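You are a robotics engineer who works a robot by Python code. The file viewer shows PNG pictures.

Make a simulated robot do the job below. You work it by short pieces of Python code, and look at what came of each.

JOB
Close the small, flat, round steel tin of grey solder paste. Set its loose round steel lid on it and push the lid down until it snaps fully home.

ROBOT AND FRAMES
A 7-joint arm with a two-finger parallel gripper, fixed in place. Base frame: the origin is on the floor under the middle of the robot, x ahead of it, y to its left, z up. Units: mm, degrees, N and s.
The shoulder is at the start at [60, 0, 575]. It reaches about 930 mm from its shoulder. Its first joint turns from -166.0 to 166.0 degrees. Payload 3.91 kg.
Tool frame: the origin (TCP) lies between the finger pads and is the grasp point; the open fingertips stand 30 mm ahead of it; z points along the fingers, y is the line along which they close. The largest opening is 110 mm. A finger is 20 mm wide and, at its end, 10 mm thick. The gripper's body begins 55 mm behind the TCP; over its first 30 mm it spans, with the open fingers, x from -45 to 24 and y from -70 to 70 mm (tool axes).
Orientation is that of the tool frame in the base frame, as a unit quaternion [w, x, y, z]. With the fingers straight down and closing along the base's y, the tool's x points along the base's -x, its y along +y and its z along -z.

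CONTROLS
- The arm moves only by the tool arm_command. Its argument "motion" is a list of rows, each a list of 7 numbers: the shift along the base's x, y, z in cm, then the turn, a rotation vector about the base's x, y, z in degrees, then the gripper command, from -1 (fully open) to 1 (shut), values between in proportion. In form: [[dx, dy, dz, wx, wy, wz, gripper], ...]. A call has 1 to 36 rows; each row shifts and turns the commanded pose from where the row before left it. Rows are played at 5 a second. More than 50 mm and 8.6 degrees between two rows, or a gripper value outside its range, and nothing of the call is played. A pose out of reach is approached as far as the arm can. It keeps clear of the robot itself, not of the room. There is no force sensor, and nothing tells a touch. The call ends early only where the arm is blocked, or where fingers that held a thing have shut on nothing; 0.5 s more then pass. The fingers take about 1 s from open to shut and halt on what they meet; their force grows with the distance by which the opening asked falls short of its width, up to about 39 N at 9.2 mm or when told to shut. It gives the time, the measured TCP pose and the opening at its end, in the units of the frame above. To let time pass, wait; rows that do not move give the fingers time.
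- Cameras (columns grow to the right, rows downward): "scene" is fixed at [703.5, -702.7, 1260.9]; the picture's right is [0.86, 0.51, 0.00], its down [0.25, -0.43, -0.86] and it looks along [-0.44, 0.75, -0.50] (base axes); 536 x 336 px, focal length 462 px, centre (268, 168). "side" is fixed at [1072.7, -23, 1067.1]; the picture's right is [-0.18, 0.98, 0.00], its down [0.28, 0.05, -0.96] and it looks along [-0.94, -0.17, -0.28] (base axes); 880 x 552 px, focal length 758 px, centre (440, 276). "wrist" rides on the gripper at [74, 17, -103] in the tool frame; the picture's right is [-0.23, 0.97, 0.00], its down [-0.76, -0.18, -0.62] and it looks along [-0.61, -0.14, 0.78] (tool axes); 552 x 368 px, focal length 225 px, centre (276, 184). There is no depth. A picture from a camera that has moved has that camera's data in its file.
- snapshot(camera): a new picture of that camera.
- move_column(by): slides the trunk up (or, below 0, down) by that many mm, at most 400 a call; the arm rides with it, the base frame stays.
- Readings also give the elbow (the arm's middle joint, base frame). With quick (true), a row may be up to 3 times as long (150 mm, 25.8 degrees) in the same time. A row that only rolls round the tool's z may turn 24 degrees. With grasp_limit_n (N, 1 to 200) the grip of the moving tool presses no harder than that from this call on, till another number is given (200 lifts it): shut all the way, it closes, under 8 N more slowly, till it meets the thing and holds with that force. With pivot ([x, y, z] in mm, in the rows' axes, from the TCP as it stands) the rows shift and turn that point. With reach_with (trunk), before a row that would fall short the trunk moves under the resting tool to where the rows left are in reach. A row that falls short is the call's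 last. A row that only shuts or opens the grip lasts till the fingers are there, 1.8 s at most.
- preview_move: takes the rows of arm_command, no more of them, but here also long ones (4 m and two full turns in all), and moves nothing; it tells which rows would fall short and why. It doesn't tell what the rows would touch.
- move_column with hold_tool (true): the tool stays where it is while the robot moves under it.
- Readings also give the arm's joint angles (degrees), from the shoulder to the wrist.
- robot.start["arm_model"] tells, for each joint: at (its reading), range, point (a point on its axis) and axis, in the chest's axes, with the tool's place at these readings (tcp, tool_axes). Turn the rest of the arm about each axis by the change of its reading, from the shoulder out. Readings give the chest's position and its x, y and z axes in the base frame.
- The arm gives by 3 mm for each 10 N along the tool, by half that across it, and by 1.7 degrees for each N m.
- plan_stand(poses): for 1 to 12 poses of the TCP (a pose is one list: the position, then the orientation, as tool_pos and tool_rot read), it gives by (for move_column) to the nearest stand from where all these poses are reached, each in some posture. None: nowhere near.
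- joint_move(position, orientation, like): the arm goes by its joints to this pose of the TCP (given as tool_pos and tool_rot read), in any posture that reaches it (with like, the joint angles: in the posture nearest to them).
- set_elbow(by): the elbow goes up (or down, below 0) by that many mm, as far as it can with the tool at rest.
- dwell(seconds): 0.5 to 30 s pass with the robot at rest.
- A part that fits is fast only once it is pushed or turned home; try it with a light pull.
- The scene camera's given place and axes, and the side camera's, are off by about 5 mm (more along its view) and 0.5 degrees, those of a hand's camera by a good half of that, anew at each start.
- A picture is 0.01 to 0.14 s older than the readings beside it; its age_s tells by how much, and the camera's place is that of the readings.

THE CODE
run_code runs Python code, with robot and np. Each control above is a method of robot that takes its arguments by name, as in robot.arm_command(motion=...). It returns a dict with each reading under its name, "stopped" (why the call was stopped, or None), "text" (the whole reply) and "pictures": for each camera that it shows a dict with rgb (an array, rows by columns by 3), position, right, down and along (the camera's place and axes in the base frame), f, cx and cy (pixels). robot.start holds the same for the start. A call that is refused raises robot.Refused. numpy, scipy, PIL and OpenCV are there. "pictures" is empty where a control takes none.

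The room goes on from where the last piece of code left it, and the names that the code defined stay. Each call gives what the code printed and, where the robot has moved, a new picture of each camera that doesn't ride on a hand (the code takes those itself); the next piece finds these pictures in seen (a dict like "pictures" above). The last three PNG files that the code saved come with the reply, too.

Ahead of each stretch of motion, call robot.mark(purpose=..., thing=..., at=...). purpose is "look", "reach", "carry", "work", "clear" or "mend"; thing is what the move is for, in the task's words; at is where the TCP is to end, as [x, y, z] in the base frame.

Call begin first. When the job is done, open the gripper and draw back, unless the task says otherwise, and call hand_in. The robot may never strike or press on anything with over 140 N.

Request:
begin()

```text
The code runs in /workdir/runs/start0.
t: 0.0
tool_pos: [233.3, -335.3, 918.3]
tool_rot: [0.001, -0.001, 1.0, -0.001]
grip_width: 110.2
joint angles: [54.2, 6.5, -10.2, 58.4, 1.2, 115.2, -63.8]
elbow: [100.6, -67.4, 942.2]
trunk travel left (down, up): [-130.0, 60.0]
chest position: [0.1, -0.1, 574.9]
chest axes: [[1.0, 0.0, -0.0004], [0.0, 1.0, 0.0005], [0.0004, -0.0005, 1.0]]
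at 0 s; pictures: scene, side
```

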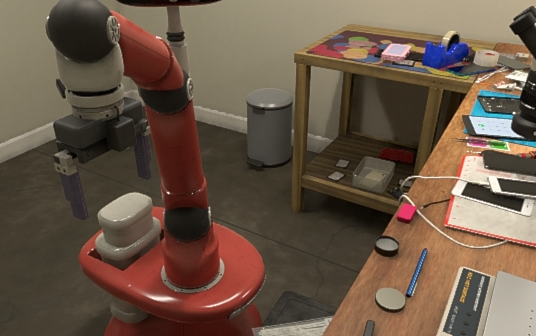

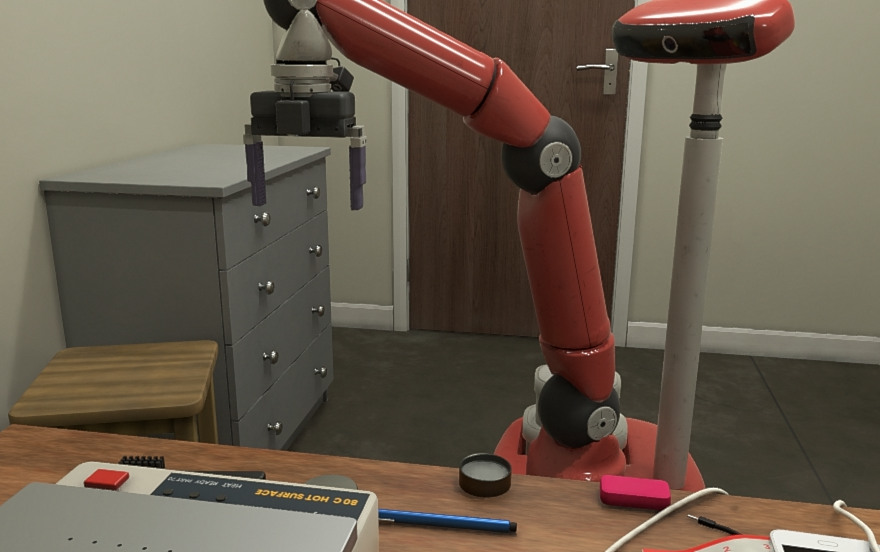

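```python
from PIL import Image
import cv2
st=robot.start
print({k:v for k,v in st.items() if k not in('pictures',)})
P={}
for c in ['scene','side','wrist']:
    r=robot.snapshot(camera=c)
    P[c]=r['pictures'][c]
    print(c,{k:v for k,v in P[c].items() if k!='rgb'})
def crop(p,x0,y0,x1,y1,s,name):
    im=Image.fromarray(p['rgb'][y0:y1,x0:x1]).resize(((x1-x0)*s,(y1-y0)*s),Image.BICUBIC); im.save(name)
crop(P['scene'],340,210,460,336,8,'a.png')
crop(P['side'],280,430,540,552,5,'b.png')
crop(P['wrist'],0,0,552,368,2,'c.png')
```

```text
{'stopped': None, 'text': 't: 0.0\ntool_pos: [233.3, -335.3, 918.3]\ntool_rot: [0.001, -0.001, 1.0, -0.001]\ngrip_width: 110.2\njoint angles: [54.2, 6.5, -10.2, 58.4, 1.2, 115.2, -63.8]\nelbow: [100.6, -67.4, 942.2]\ntrunk travel left (down, up): [-130.0, 60.0]\nchest position: [0.1, -0.1, 574.9]\nchest axes: [[1.0, 0.0, -0.0004], [0.0, 1.0, 0.0005], [0.0004, -0.0005, 1.0]]', 't': 0.0, 'tool_pos': [233.3, -335.3, 918.3], 'tool_rot': [0.001, -0.001, 1.0, -0.001], 'grip_width': 110.2, 'joint angles': [54.2, 6.5, -10.2, 58.4, 1.2, 115.2, -63.8], 'elbow': [100.6, -67.4, 942.2], 'trunk travel left (down, up)': [-130.0, 60.0], 'chest position': [0.1, -0.1, 574.9], 'chest axes': [[1.0, 0.0, -0.0004], [0.0, 1.0, 0.0005], [0.0004, -0.0005, 1.0]], 'arm_model': {'at': [54.17, 6.45, -10.19, 58.4, 1.23, 115.16, -63.78], 'range': [[-164.0, 164.0], [-84.0, 118.0], [-147.0, 147.0], [2.0, 147.0], [-164.0, 164.0], [-115.0, 115.0], [-172.0, 172.0]], 'point': [[59.8, 0.2, -167.3], [59.8, 0.3, 0.2], [67.1, -9.9, 111.9], [100.5, -67.7, 368.1], [138.3, -142.5, 449.7], [232.3, -333.1, 550.1], [232.3, -333.2, 480.1]], 'axis': [[0.0004, -0.0005, -1.0], [0.8107, 0.5854, 0.0], [0.0654, -0.0906, 0.9937], [0.9009, 0.4336, -0.0197], [0.3997, -0.811, 0.4271], [0.897, 0.442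, -0.0003], [0.0007, -0.0021, -1.0]], 'slides': [False, False, False, False, False, False, False], 'tcp': [232.4, -333.5, 345.1], 'tool_axes': [[-1.0, -0.0002, -0.0007], [-0.0002, 1.0, -0.0021], [0.0007, -0.0021, -1.0]]}}
scene {'position': array([ 703.5, -702.7, 1260.9]), 'right': array([0.863 , 0.5052, 0.    ]), 'down': array([ 0.2542, -0.4342, -0.8642]), 'along': array([-0.4366,  0.7458, -0.5031]), 'f': 461.6, 'cx': 268.0, 'cy': 168.0, 'age_s': 0.071}
side {'position': array([1072.7,  -23. , 1067.1]), 'right': array([-0.1794,  0.9838,  0.    ]), 'down': array([ 0.2766,  0.0504, -0.9597]), 'along': array([-0.9441, -0.1721, -0.2811]), 'f': 758.3, 'cx': 440.0, 'cy': 276.0, 'age_s': 0.052}
wrist {'position': array([ 157.9, -316.5, 1020. ]), 'right': array([ 0.2278,  0.9737, -0.001 ]), 'down': array([ 0.7609, -0.1774,  0.6242]), 'along': array([ 0.6075, -0.1429, -0.7813]), 'f': 225.3, 'cx': 276.0, 'cy': 184.0, 'age_s': 0.018}
at 0 s; pictures: a.png, b.png, c.png
```

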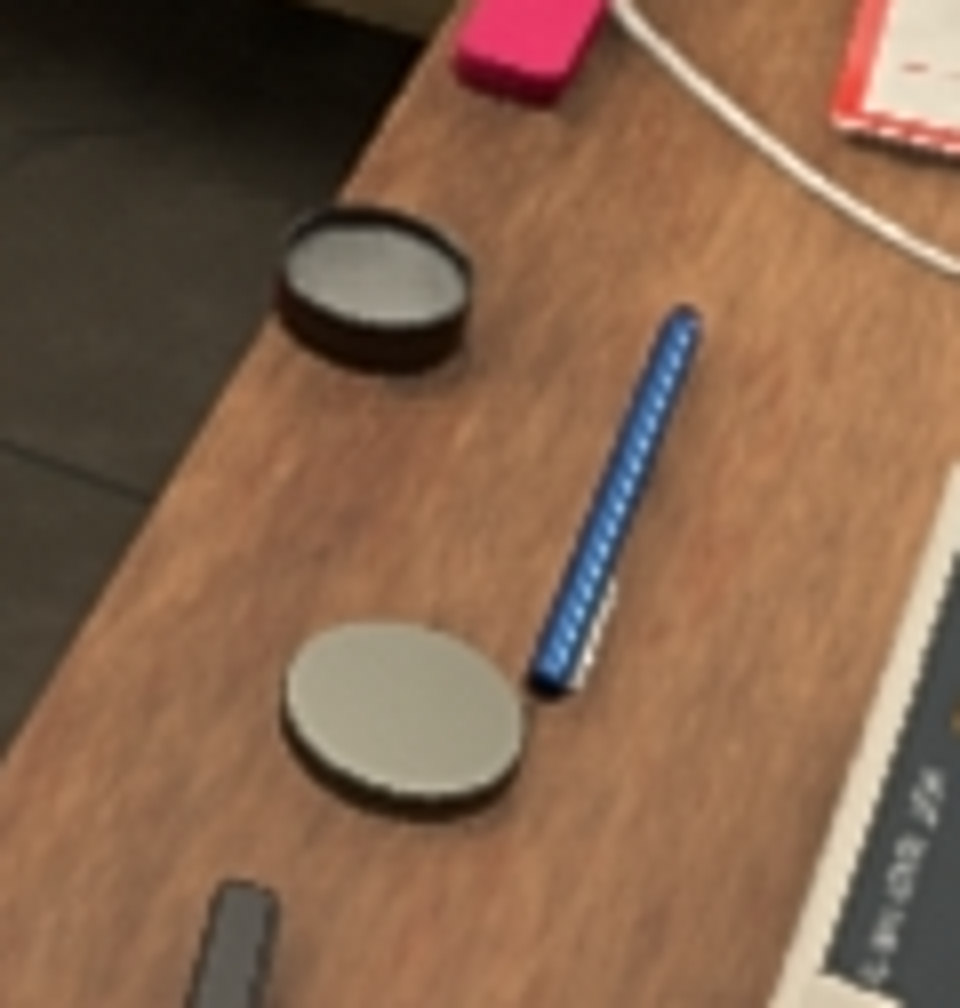

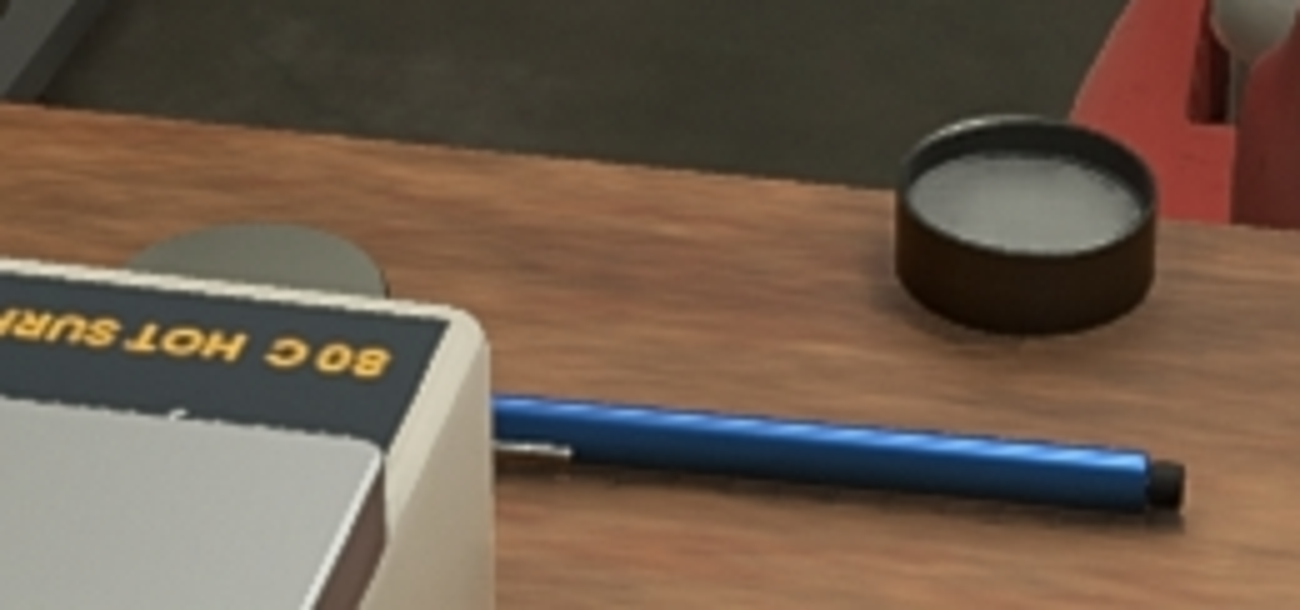

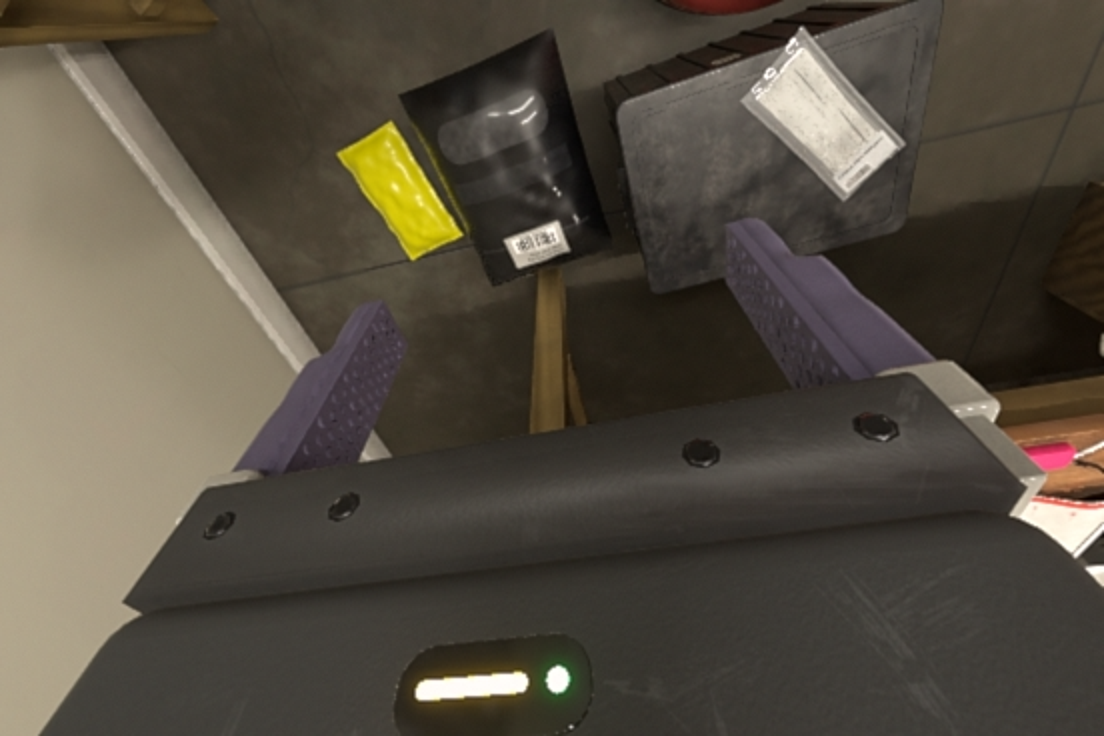

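```python
def ray(p,u,v):
    d=np.array(p['along'])+np.array(p['right'])*(u-p['cx'])/p['f']+np.array(p['down'])*(v-p['cy'])/p['f']
    return np.array(p['position'],float),d/np.linalg.norm(d)
def tri(obs):
    A=np.zeros((3,3));b=np.zeros(3);R=[]
    for p,u,v in obs:
        o,d=ray(p,u,v);M=np.eye(3)-np.outer(d,d);A+=M;b+=M@o;R.append((o,M))
    x=np.linalg.solve(A,b)
    return x,[np.linalg.norm(M@(x-o)) for o,M in R]
def onz(p,u,v,z):
    o,d=ray(p,u,v);return o+d*(z-o[2])/d[2]
def proj(p,X):
    d=np.asarray(X,float)-np.array(p['position'])
    z=d@np.array(p['along'])
    return np.stack([p['cx']+p['f']*(d@np.array(p['right']))/z,p['cy']+p['f']*(d@np.array(p['down']))/z],-1)
sc,sd=P['scene'],P['side']
A=lambda x,y:(sc,340+x/8,210+y/8)
B=lambda x,y:(sd,280+x/5,430+y/5)
print('tin top',tri([A(377,270),B(1026,186)]))
print('pen tip',tri([A(686,314),B(1183,487)]))
t,_=tri([A(377,270),B(1026,186)])
print(np.linalg.norm(onz(*B(897,186),t[2])-onz(*B(1157,190),t[2])))
for z in [t[2]-5,t[2]-10,t[2]-15]:
    print(z,onz(*A(405,710),z),np.linalg.norm(onz(*A(285,695),z)-onz(*A(525,725),z)), onz(*B(260,224),z), onz(*B(1026,334),z))
print(onz(*B(1026,256),t[2]))
crop(P['scene'],268,150,536,336,4,'a.png')
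crop(P['side'],0,400,440,552,3,'b.png')
```

```text
tin top (array([569.57419131, -81.85209697, 766.74892419]), [np.float64(2.9440285845931458), np.float64(2.944028584593212)])
pen tip (array([627.55366344, -52.94665119, 758.00988989]), [np.float64(2.5017473112604014), np.float64(2.5017473112603064)])
39.28853455098574
761.748924191028 [ 613.17275511 -197.45505383  761.74892419] 42.33802107966951 [ 587.74147085 -194.39291266  761.74892419] [596.45777758 -76.81133447 761.74892419]
756.748924191028 [ 612.26794643 -192.39401149  756.74892419] 42.762121348421346 [ 579.80047166 -197.19940208  756.74892419] [588.65950438 -77.69247324 756.74892419]
751.748924191028 [ 611.36313775 -187.33296914  751.74892419] 43.18622161717311 [ 571.85947247 -200.0058915   751.74892419] [580.86123118 -78.57361201 751.74892419]
[583.99402021 -78.43839271 766.74892419]
at 0 s; pictures: a.png, b.png
```

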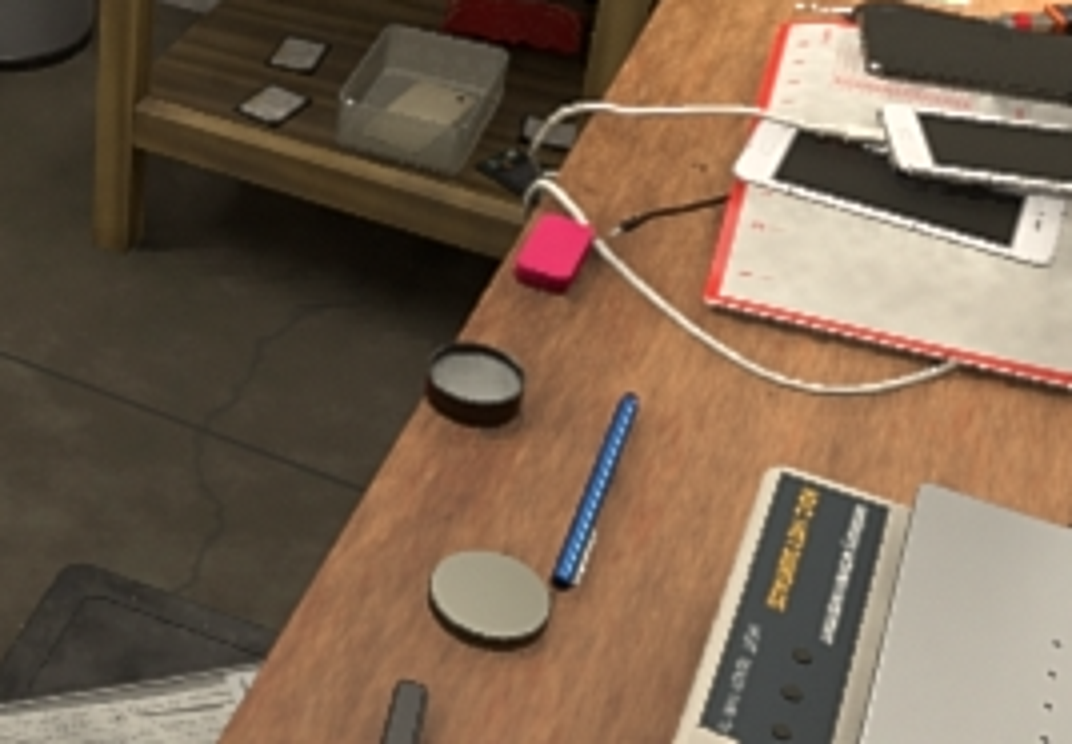

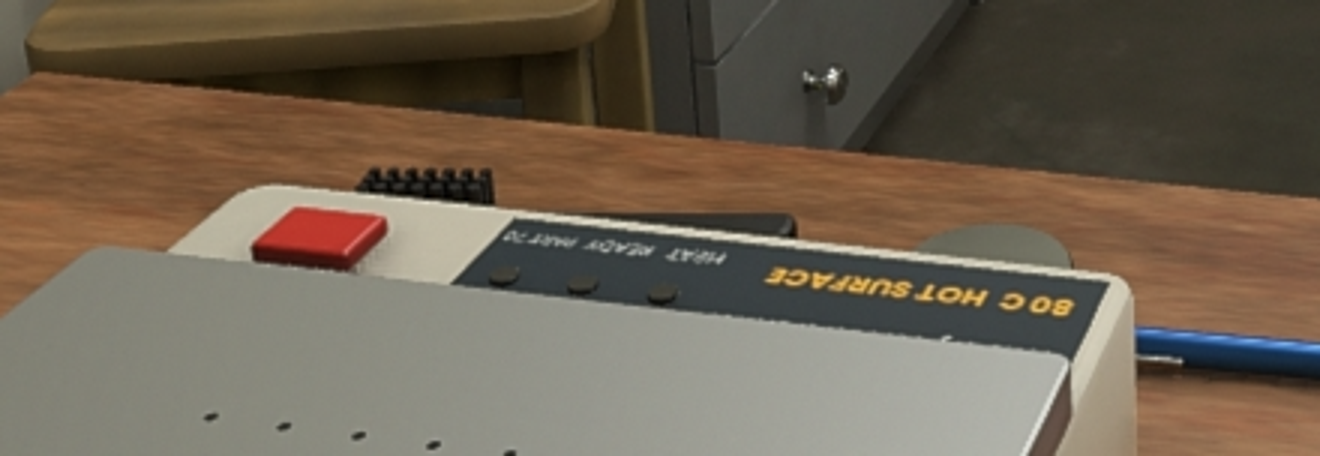

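```python
print('pen near end',onz(*A(548,680),757),'brush end',onz(*A(245,885),760),'hot plate corner',tri([(sc,268+775/4,150+468/4),B(470,310)]))
from scipy.spatial.transform import Rotation as Rot
def q2R(q): return Rot.from_quat([q[1],q[2],q[3],q[0]])
Rdown=q2R([0,0,1,0])
def gw(w): return float(np.clip(1-2*w/110,-1,1))
def ease(n):
    s=np.linspace(0,1,n+1); return 0.5-0.5*np.cos(np.pi*s)
def rows_path(pts,g0,g1,rv=(0,0,0)):
    pts=np.asarray(pts,float);n=len(pts)-1;e=ease(n)
    return [list((pts[i+1]-pts[i])/10)+list(np.array(rv)*(e[i+1]-e[i]))+[g0+(g1-g0)*e[i+1]] for i in range(n)]
def bez(ctrl,n):
    from math import comb
    c=np.asarray(ctrl,float);k=len(c)-1;e=ease(n)
    return sum(comb(k,i)*((1-e)**(k-i)*e**i)[:,None]*c[i] for i in range(k+1))
p0=np.array(st['tool_pos'])
rv=(Rdown*q2R(st['tool_rot']).inv()).as_rotvec(degrees=True);print(rv)
T1=np.array([598,-197,850.])
rows=rows_path(bez([p0,[500,-232,918],T1],16),-1,gw(64),rv)
print(np.round(rows,2))
print(robot.preview_move(motion=rows)['text'])
print(robot.plan_stand(poses=[[612,-193,783,0,0,1,0],[570,-82,780,0,0,1,0],[570,-82,880,0,0,1,0]])['text'])
```

```text
pen near end [ 632.77445959 -172.10958332  757.        ] brush end [ 601.46841165 -248.97216912  760.        ] hot plate corner (array([ 688.53974538, -135.35169814,  812.86636344]), [np.float64(3.4777333568707927), np.float64(3.4777333568708015)])
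[ 0.11459144  0.11459144 -0.11459144]
[[ 0.51  0.2  -0.    0.    0.   -0.   -0.99]
 [ 1.49  0.58 -0.01  0.    0.   -0.   -0.97]
 [ 2.37  0.92 -0.04  0.01  0.01 -0.01 -0.93]
 [ 3.07  1.19 -0.1   0.01  0.01 -0.01 -0.88]
 [ 3.57  1.37 -0.19  0.01  0.01 -0.01 -0.81]
 [ 3.84  1.47 -0.32  0.01  0.01 -0.01 -0.74]
 [ 3.88  1.48 -0.46  0.01  0.01 -0.01 -0.66]
 [ 3.72  1.41 -0.6   0.01  0.01 -0.01 -0.58]
 [ 3.4   1.28 -0.73  0.01  0.01 -0.01 -0.5 ]
 [ 2.96  1.11 -0.82  0.01  0.01 -0.01 -0.42]
 [ 2.47  0.92 -0.86  0.01  0.01 -0.01 -0.35]
 [ 1.96  0.72 -0.84  0.01  0.01 -0.01 -0.29]
 [ 1.46  0.53 -0.75  0.01  0.01 -0.01 -0.23]
 [ 1.    0.36 -0.59  0.01  0.01 -0.01 -0.2 ]
 [ 0.58  0.21 -0.38  0.    0.   -0.   -0.17]
 [ 0.19  0.07 -0.13  0.    0.   -0.   -0.16]]
would fall short: row 5, 8, 11 (row 5: joint 6 at its end (1 is at the shoulder); short by 19.0 mm and 0.0 degrees; the last pose is in reach with the trunk moved by 50.0 mm; with reach_with the robot looks for a place from which the rows are in reach)
by: None
at 0 s; pictures: scene, side
```

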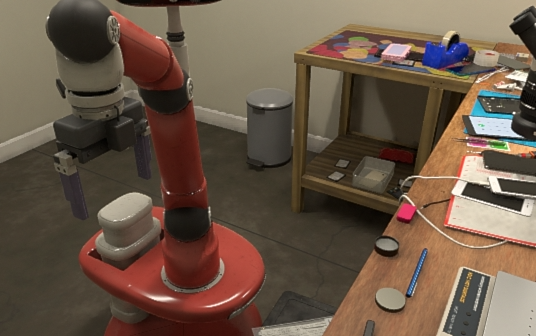

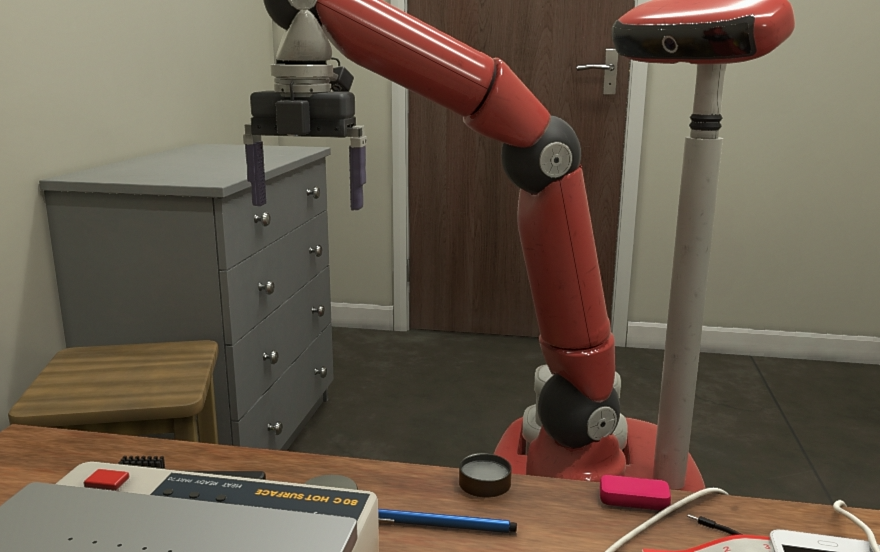

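```python
for ps in ([[612,-193,783]],[[570,-82,775]],[[570,-82,800]],[[570,-82,820]],[[570,-82,840]],[[570,-82,860]],[[612,-193,820]],[[598,-197,850]],[[612,-193,783],[570,-82,775],[570,-82,840],[598,-197,840]]):
    print(ps,robot.plan_stand(poses=[p+[0,0,1,0] for p in ps])['text'])
am=st['arm_model']
def fk(q,chest=(0,0,575)):
    R=np.eye(3);t=np.zeros(3)
    for i in range(7):
        a=np.array(am['axis'][i]);p=np.array(am['point'][i])
        Ri=Rot.from_rotvec(a/np.linalg.norm(a)*np.radians(q[i]-am['at'][i])).as_matrix()
        t=t+R@(p-Ri@p);R=R@Ri
        if i==2: el=R@np.array(am['point'][3])+t+chest
    return R@np.array(am['tcp'])+t+chest, R@np.array(am['tool_axes']).T, el
from scipy.optimize import least_squares
rg=np.array(am['range'])
def ik(p,Rt,q0,chest):
    def f(q):
        x,R,_=fk(q,chest)
        return np.r_[x-p,500*Rot.from_matrix(R@Rt.T).as_rotvec(),0.002*(q-q0)]
    s=least_squares(f,np.clip(q0,rg[:,0]+.01,rg[:,1]-.01),bounds=(rg[:,0],rg[:,1]))
    return s.x,np.linalg.norm(s.fun[:6])
for ch in (575,635):
  for p in ([612,-193,783],[570,-82,795],[570,-82,830],[570,-82,860],[598,-197,850],[400,-270,900]):
    q,e=ik(np.array(p,float),Rdown.as_matrix(),np.array(am['at']),(0,0,ch));print(ch,p,q.round(),round(e,1),fk(q,(0,0,ch))[2].round())
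```

```text
[[612, -193, 783]] by: None
[[570, -82, 775]] by: 0.0
[[570, -82, 800]] by: 0.0
[[570, -82, 820]] by: 0.0
[[570, -82, 840]] by: None
[[570, -82, 860]] by: None
[[612, -193, 820]] by: None
[[598, -197, 850]] by: None
[[612, -193, 783], [570, -82, 775], [570, -82, 840], [598, -197, 840]] by: None
575 [612, -193, 783] [ 17.  41.  -6.  29.   4. 110. -21.] 0.0 [320. -86. 834.]
575 [570, -82, 795] [ 10.  23.   1.  57.  -0. 100.  -9.] 0.0 [240. -30. 904.]
575 [570, -82, 830] [  9.  26.  -1.  46.   1. 107.  -9.] 0.0 [256. -30. 895.]
575 [570, -82, 860] [  9.  30.   0.  35.   0. 115.  -9.] 2.7 [275. -34. 882.]
575 [598, -197, 850] [ 20.  38.   0.  26.   0. 115. -20.] 28.0 [302. -89. 849.]
575 [400, -270, 900] [ 36.  16.  -4.  50.   1. 115. -39.] 0.0 [169. -82. 926.]
635 [612, -193, 783] [ 17.  35.  -4.  51.   2.  95. -21.] 0.0 [292. -75. 922.]
635 [570, -82, 795] [11. 21.  3. 70. -1. 89. -8.] 0.0 [227. -31. 971.]
635 [570, -82, 830] [11. 22.  2. 63. -1. 95. -9.] 0.0 [233. -31. 968.]
635 [570, -82, 860] [ 10.  24.   1.  56.  -0. 101.  -9.] 0.0 [242. -30. 963.]
635 [598, -197, 850] [ 18.  37.  -6.  34.   4. 108. -22.] 0.0 [303. -83. 910.]
635 [400, -270, 900] [ 38.  10.  -1.  68.   0. 102. -39.] 0.0 [142. -64. 997.]
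at 0 s; pictures: scene, side
```

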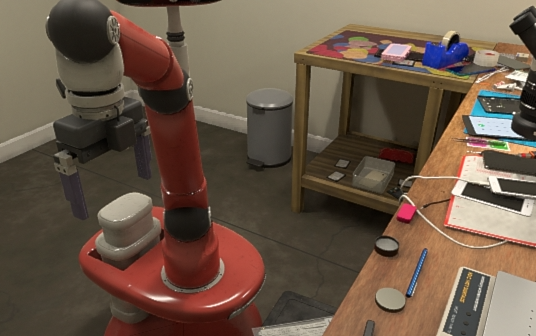

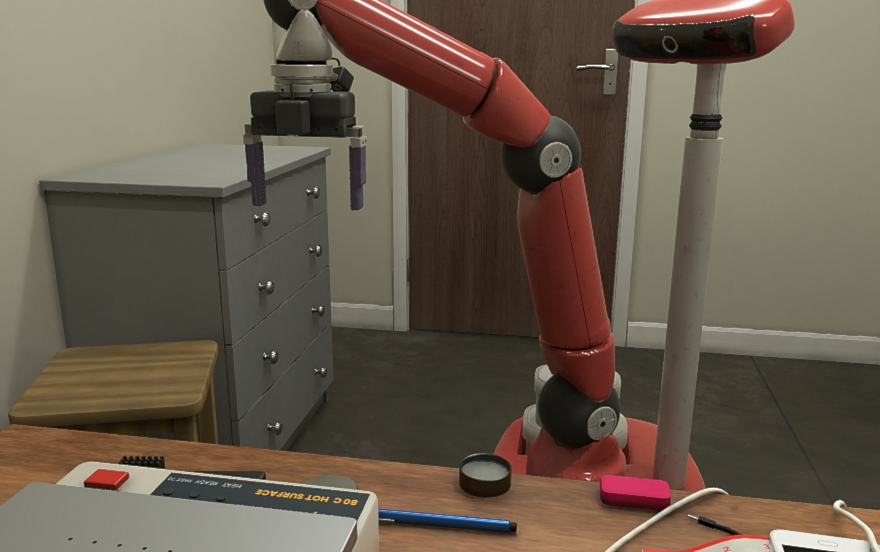

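```python
T1=np.array([600,-196,845.])
robot.mark(purpose="reach",thing="round steel lid",at=[612,-193,784])
r=robot.move_column(by=55,hold_tool=True);print(r['text'])
p0=np.array(r['tool_pos'])
rv=(Rdown*q2R(r['tool_rot']).inv()).as_rotvec(degrees=True)
rows=rows_path(bez([p0,[500,-232,905],T1],16),-1,gw(64),rv)
pv=robot.preview_move(motion=rows);print(pv['text'])
W=[]
if 'would fall short: row' not in pv['text']:
    r=robot.arm_command(motion=rows);print(r['text'],r['pictures'].keys())
    w=robot.snapshot(camera='wrist');W.append((w['pictures']['wrist'],r))
    crop(W[-1][0],0,0,552,368,2,'c.png')
```

```text
t: 1.6
tool_pos: [233.3, -335.4, 917.9]
tool_rot: [0.001, -0.001, 1.0, -0.001]
grip_width: 110.2
joint angles: [54.0, 1.9, -9.0, 74.1, 0.3, 104.0, -63.0]
elbow: [85.4, -42.3, 1002.8]
trunk travel left (down, up): [-185.0, 5.0]
chest position: [0.1, 0.0, 630.3]
chest axes: [[1.0, 0.0, -0.0004], [0.0, 1.0, 0.0004], [0.0004, -0.0004, 1.0]]
every row is in reach
t: 5.8
tool_pos: [600.4, -194.0, 846.1]
tool_rot: [-0.003, 0.0, 1.0, 0.001]
grip_width: 64.0
joint angles: [21.4, 37.7, 4.5, 33.2, -2.9, 109.5, -18.7]
elbow: [300.3, -94.5, 901.2]
joints allow a turn about the tool's z of: [200.0, -160.0]
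trunk travel left (down, up): [-185.0, 5.0]
chest position: [2.5, 0.9, 630.3]
chest axes: [[1.0, 0.0, -0.0027], [0.0, 1.0, 0.0001], [0.0027, -0.0001, 1.0]] dict_keys([])
at 6 s; pictures: scene, side, c.png
```

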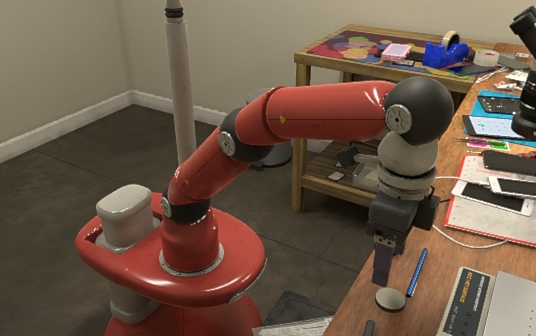

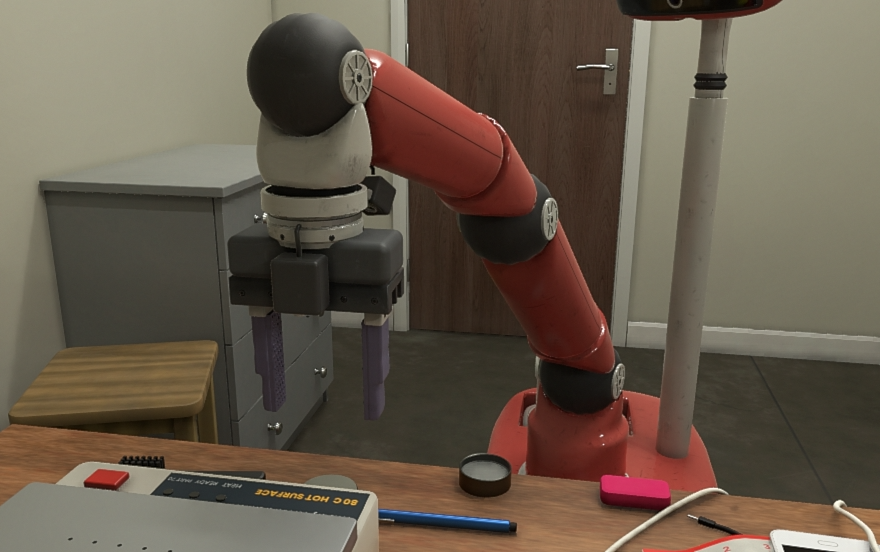

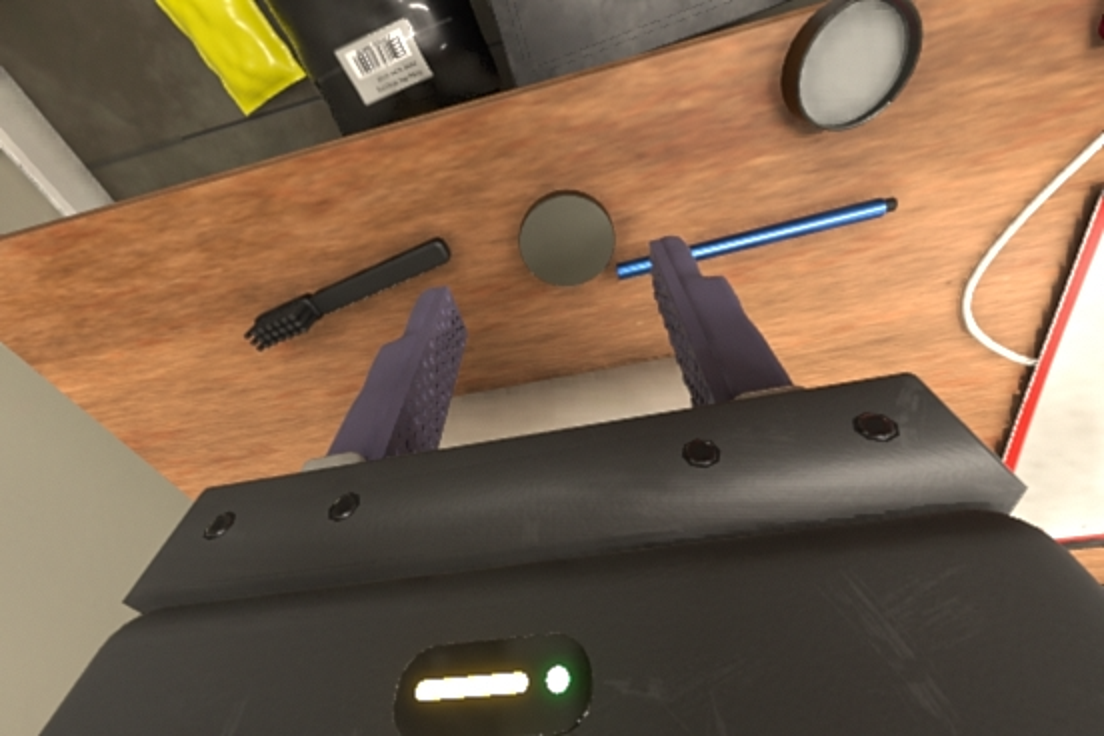

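```python
def snap(c,n=6):
    ps=[robot.snapshot(camera=c) for _ in range(n)]
    p=dict(ps[-1]['pictures'][c]);p['rgb']=np.mean([q['pictures'][c]['rgb'].astype(float) for q in ps],0).round().astype(np.uint8)
    p['r']={k:v for k,v in ps[-1].items() if k!='pictures'}
    return p
S1={c:snap(c) for c in ('wrist','side','scene')}
print(S1['wrist']['r'])
w1=S1['wrist'];print({k:v for k,v in w1.items() if k not in('rgb','r')})
print({k:v for k,v in W[0][0].items() if k not in('rgb','r')})
def draw(p,box,s,name,curves=(),pts=()):
    x0,y0,x1,y1=box
    im=np.array(Image.fromarray(p['rgb'][y0:y1,x0:x1]).resize(((x1-x0)*s,(y1-y0)*s),Image.BICUBIC))
    for c in curves:
        uv=(proj(p,c)-[x0,y0])*s
        cv2.polylines(im,[np.round(uv*16).astype(np.int32)],True,(0,255,0),1,cv2.LINE_AA,4)
    for u in pts:
        cv2.circle(im,tuple(np.round((np.array(u)-[x0,y0])*s).astype(int).tolist()),2,(255,0,0),-1)
    Image.fromarray(im).save(name)
def tips(pos,quat,wd):
    R=q2R(quat);out=[]
    for sg in(-1,1):
        out.append(R.apply([[10,sg*wd/2,30],[-10,sg*wd/2,30],[-10,sg*(wd/2+10),30],[10,sg*(wd/2+10),30]])+pos)
    return out
tp=tips(r['tool_pos'],r['tool_rot'],r['grip_width'])
draw(w1,(180,80,380,210),6,'a.png',tp)
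draw(S1['side'],(230,330,410,440),6,'b.png',tp)
draw(S1['scene'],(350,230,440,330),10,'c.png',tp)
C=lambda x,y:(w1,x/2,y/2)
print('pen tip',tri([A(686,314),B(1183,487),C(897,204)]))
print('tin',tri([A(377,270),B(1026,186),C(860,59)]))
print('lid',tri([A(405,710),C(567,241)]))
```

```text
{'stopped': None, 'text': 'taken', 'taken': ''}
{'position': array([ 526.6, -177.6,  949.7]), 'right': array([ 2.278e-01,  9.737e-01, -6.000e-04]), 'down': array([ 0.7661, -0.1788,  0.6173]), 'along': array([ 0.6011, -0.1411, -0.7867]), 'f': 225.3, 'cx': 276.0, 'cy': 184.0, 'age_s': 0.019}
{'position': array([ 526.6, -177.6,  949.7]), 'right': array([ 2.278e-01,  9.737e-01, -6.000e-04]), 'down': array([ 0.7661, -0.1788,  0.6173]), 'along': array([ 0.6011, -0.1411, -0.7867]), 'f': 225.3, 'cx': 276.0, 'cy': 184.0, 'age_s': 0.019}
pen tip (array([624.59071215, -50.97875017, 755.97072565]), [np.float64(4.3553007645718305), np.float64(2.3726257576267793), np.float64(3.2740471080993205)])
tin (array([565.65215113, -80.11099672, 764.69396447]), [np.float64(5.295517719128159), np.float64(2.465568234820982), np.float64(3.937254332550924)])
lid (array([ 609.67128964, -188.69856082,  751.47885359]), [np.float64(2.1176245476151854), np.float64(2.117624547615314)])
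at 6 s; pictures: a.png, b.png, c.png
```

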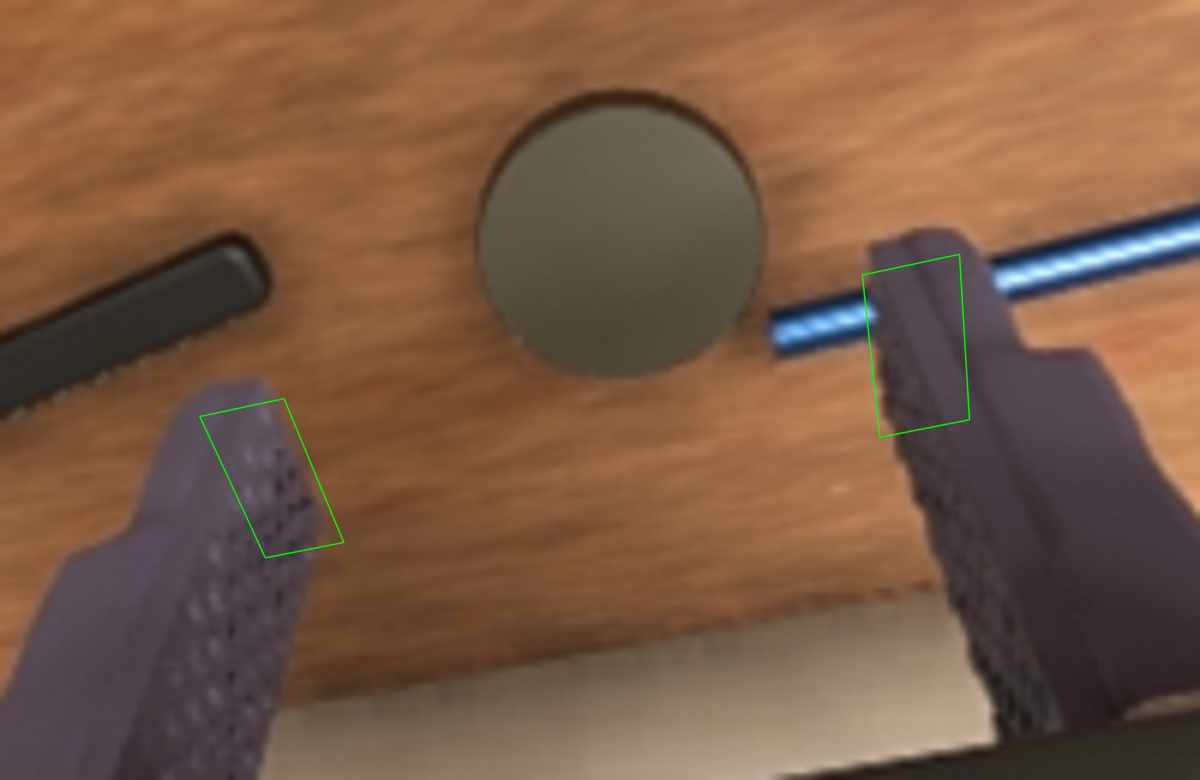

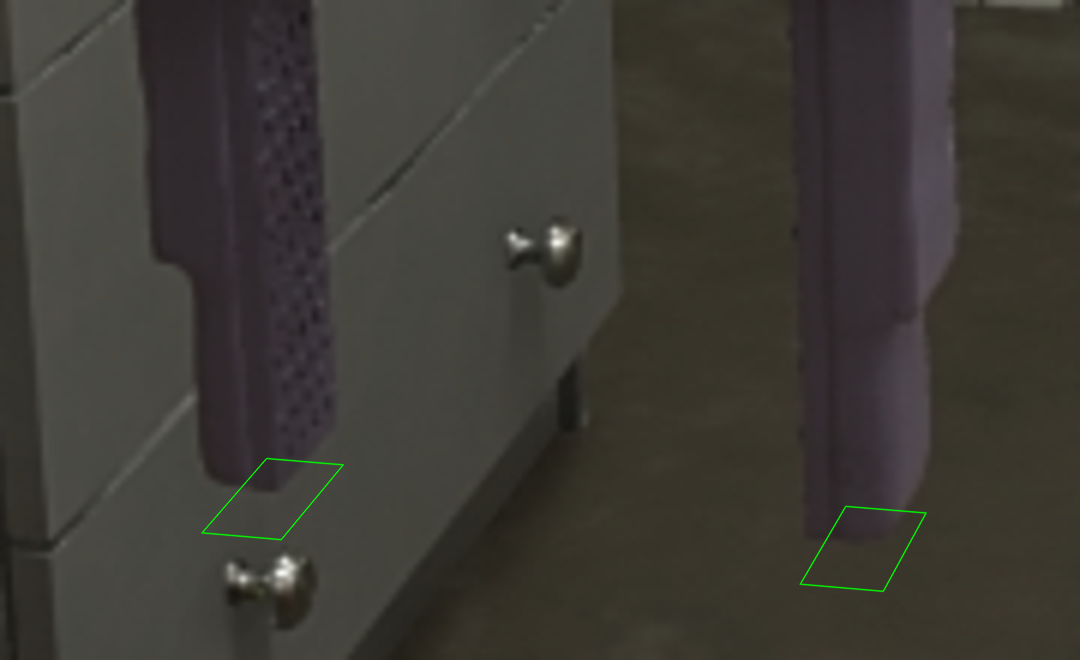

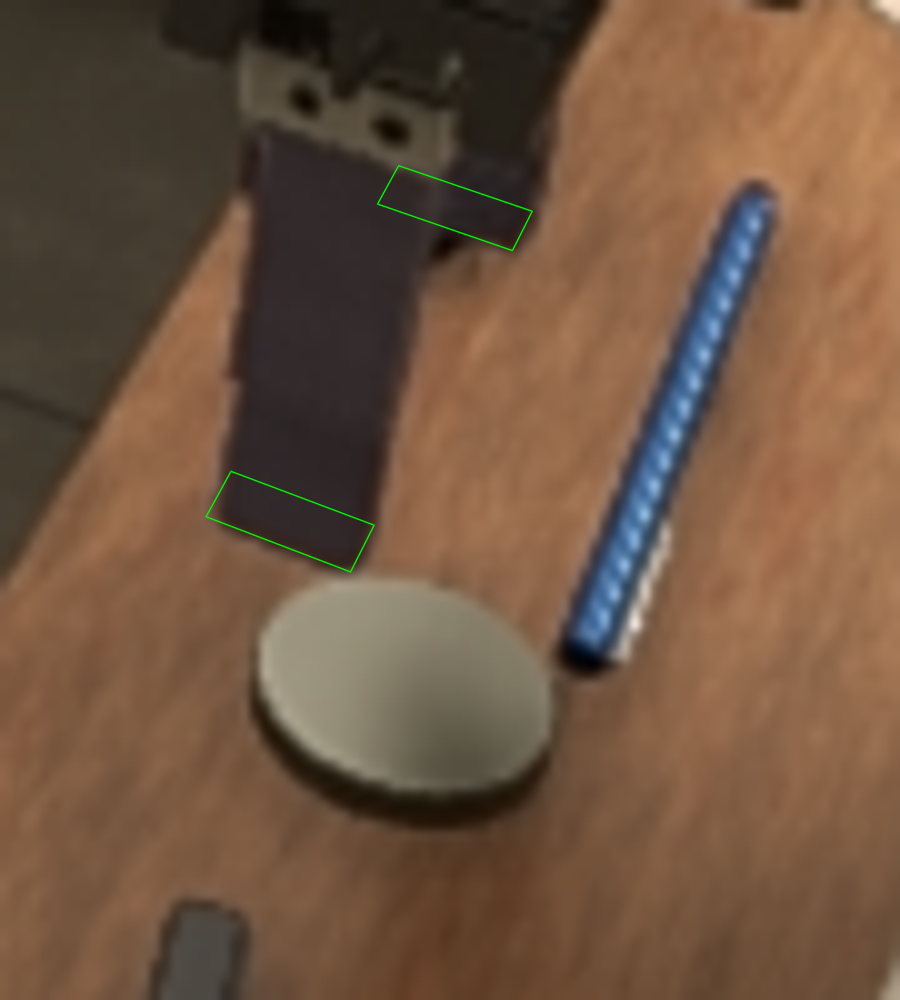

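```python
def gam(p,g=0.6):
    q=dict(p);q['rgb']=(255*(p['rgb']/255.)**g).astype(np.uint8);return q
tp0=tips(st['tool_pos'],st['tool_rot'],st['grip_width'])
def multi(items,name):
    ims=[]
    for it in items:
        draw(it[0],it[1],it[2],'/tmp/t.bmp',*it[3:]);ims.append(Image.open('/tmp/t.bmp').copy())
    o=Image.new('RGB',(sum(i.width for i in ims),max(i.height for i in ims)));x=0
    for i in ims:o.paste(i,(x,0));x+=i.width
    o.save(name)
multi([(gam(P['wrist']),(160,140,220,200),10),(gam(P['wrist']),(350,100,410,160),10)],'a.png')
multi([(gam(w1),(190,130,250,190),10),(gam(w1),(310,105,370,165),10)],'b.png')
multi([(gam(P['side']),(235,165,385,225),5,tp0),(gam(P['scene']),(55,150,165,230),6,tp0)],'c.png')
```

```text
at 6 s; pictures: a.png, b.png, c.png
```

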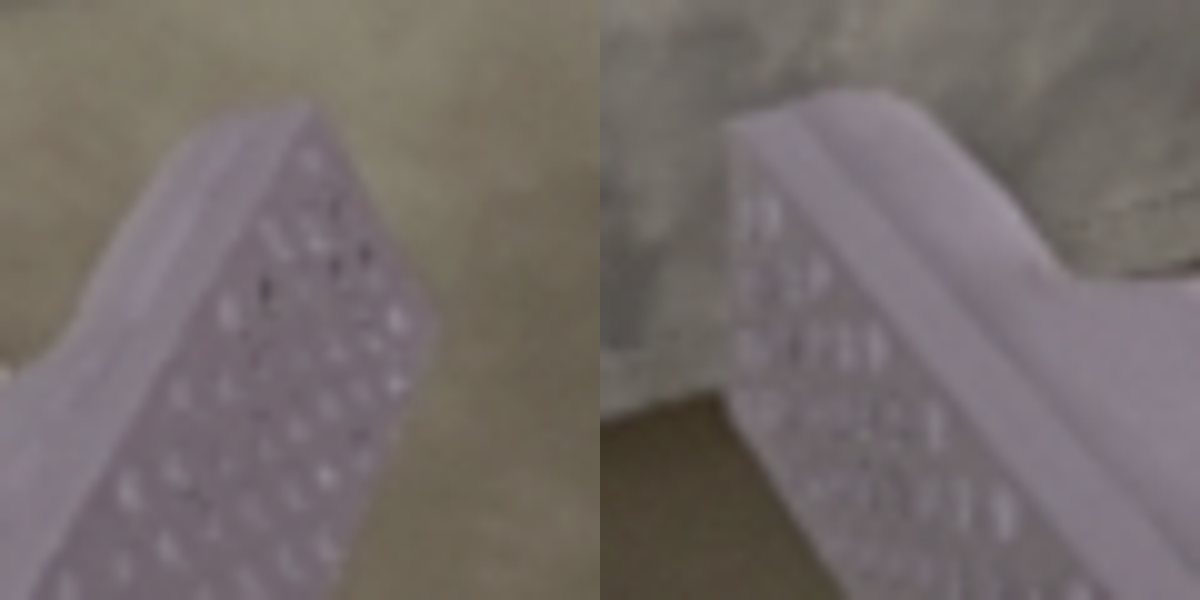

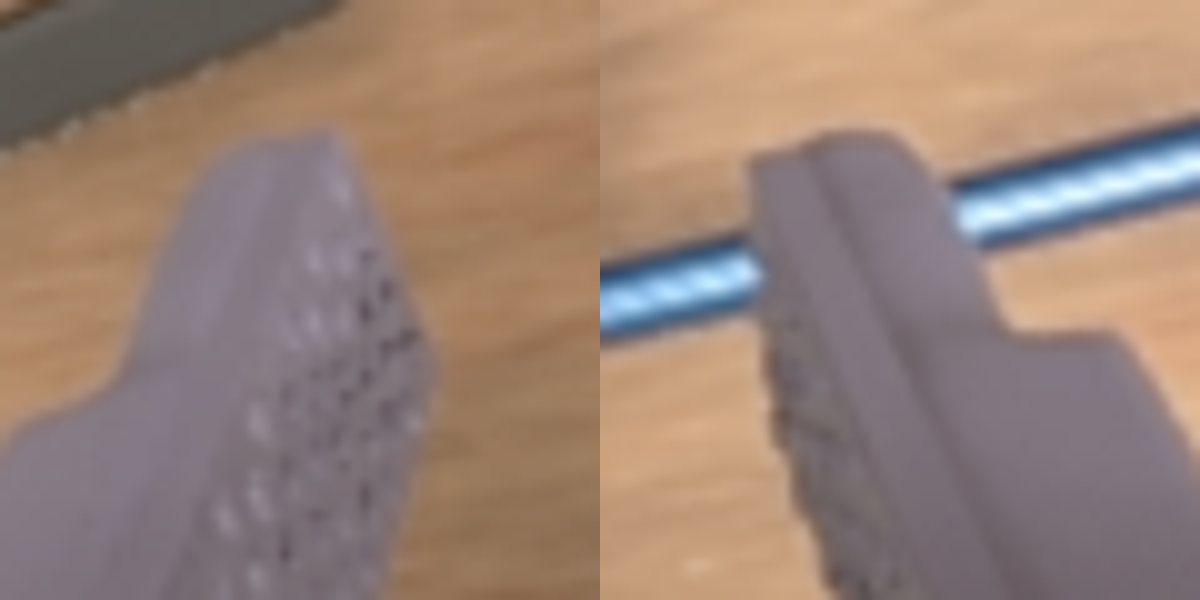

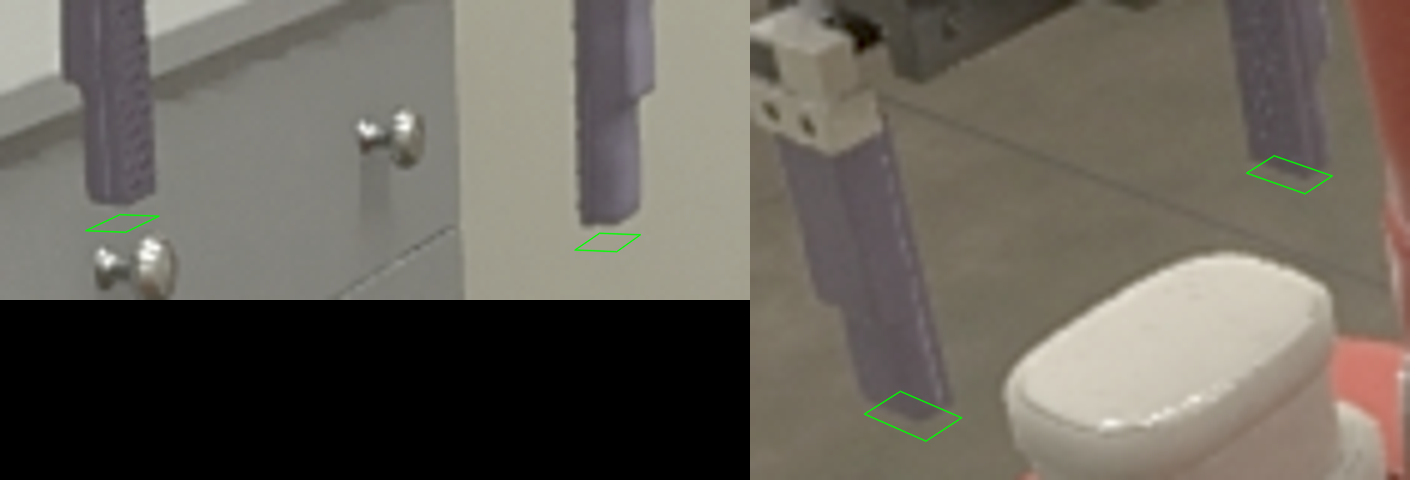

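```python
draw(gam(w1),(380,0,475,75),12,'a.png')
draw(gam(S1['side']),(450,445,520,505),15,'b.png')
draw(gam(P['scene']),(368,228,406,262),24,'c.png')
```

```text
at 6 s; pictures: a.png, b.png, c.png
```

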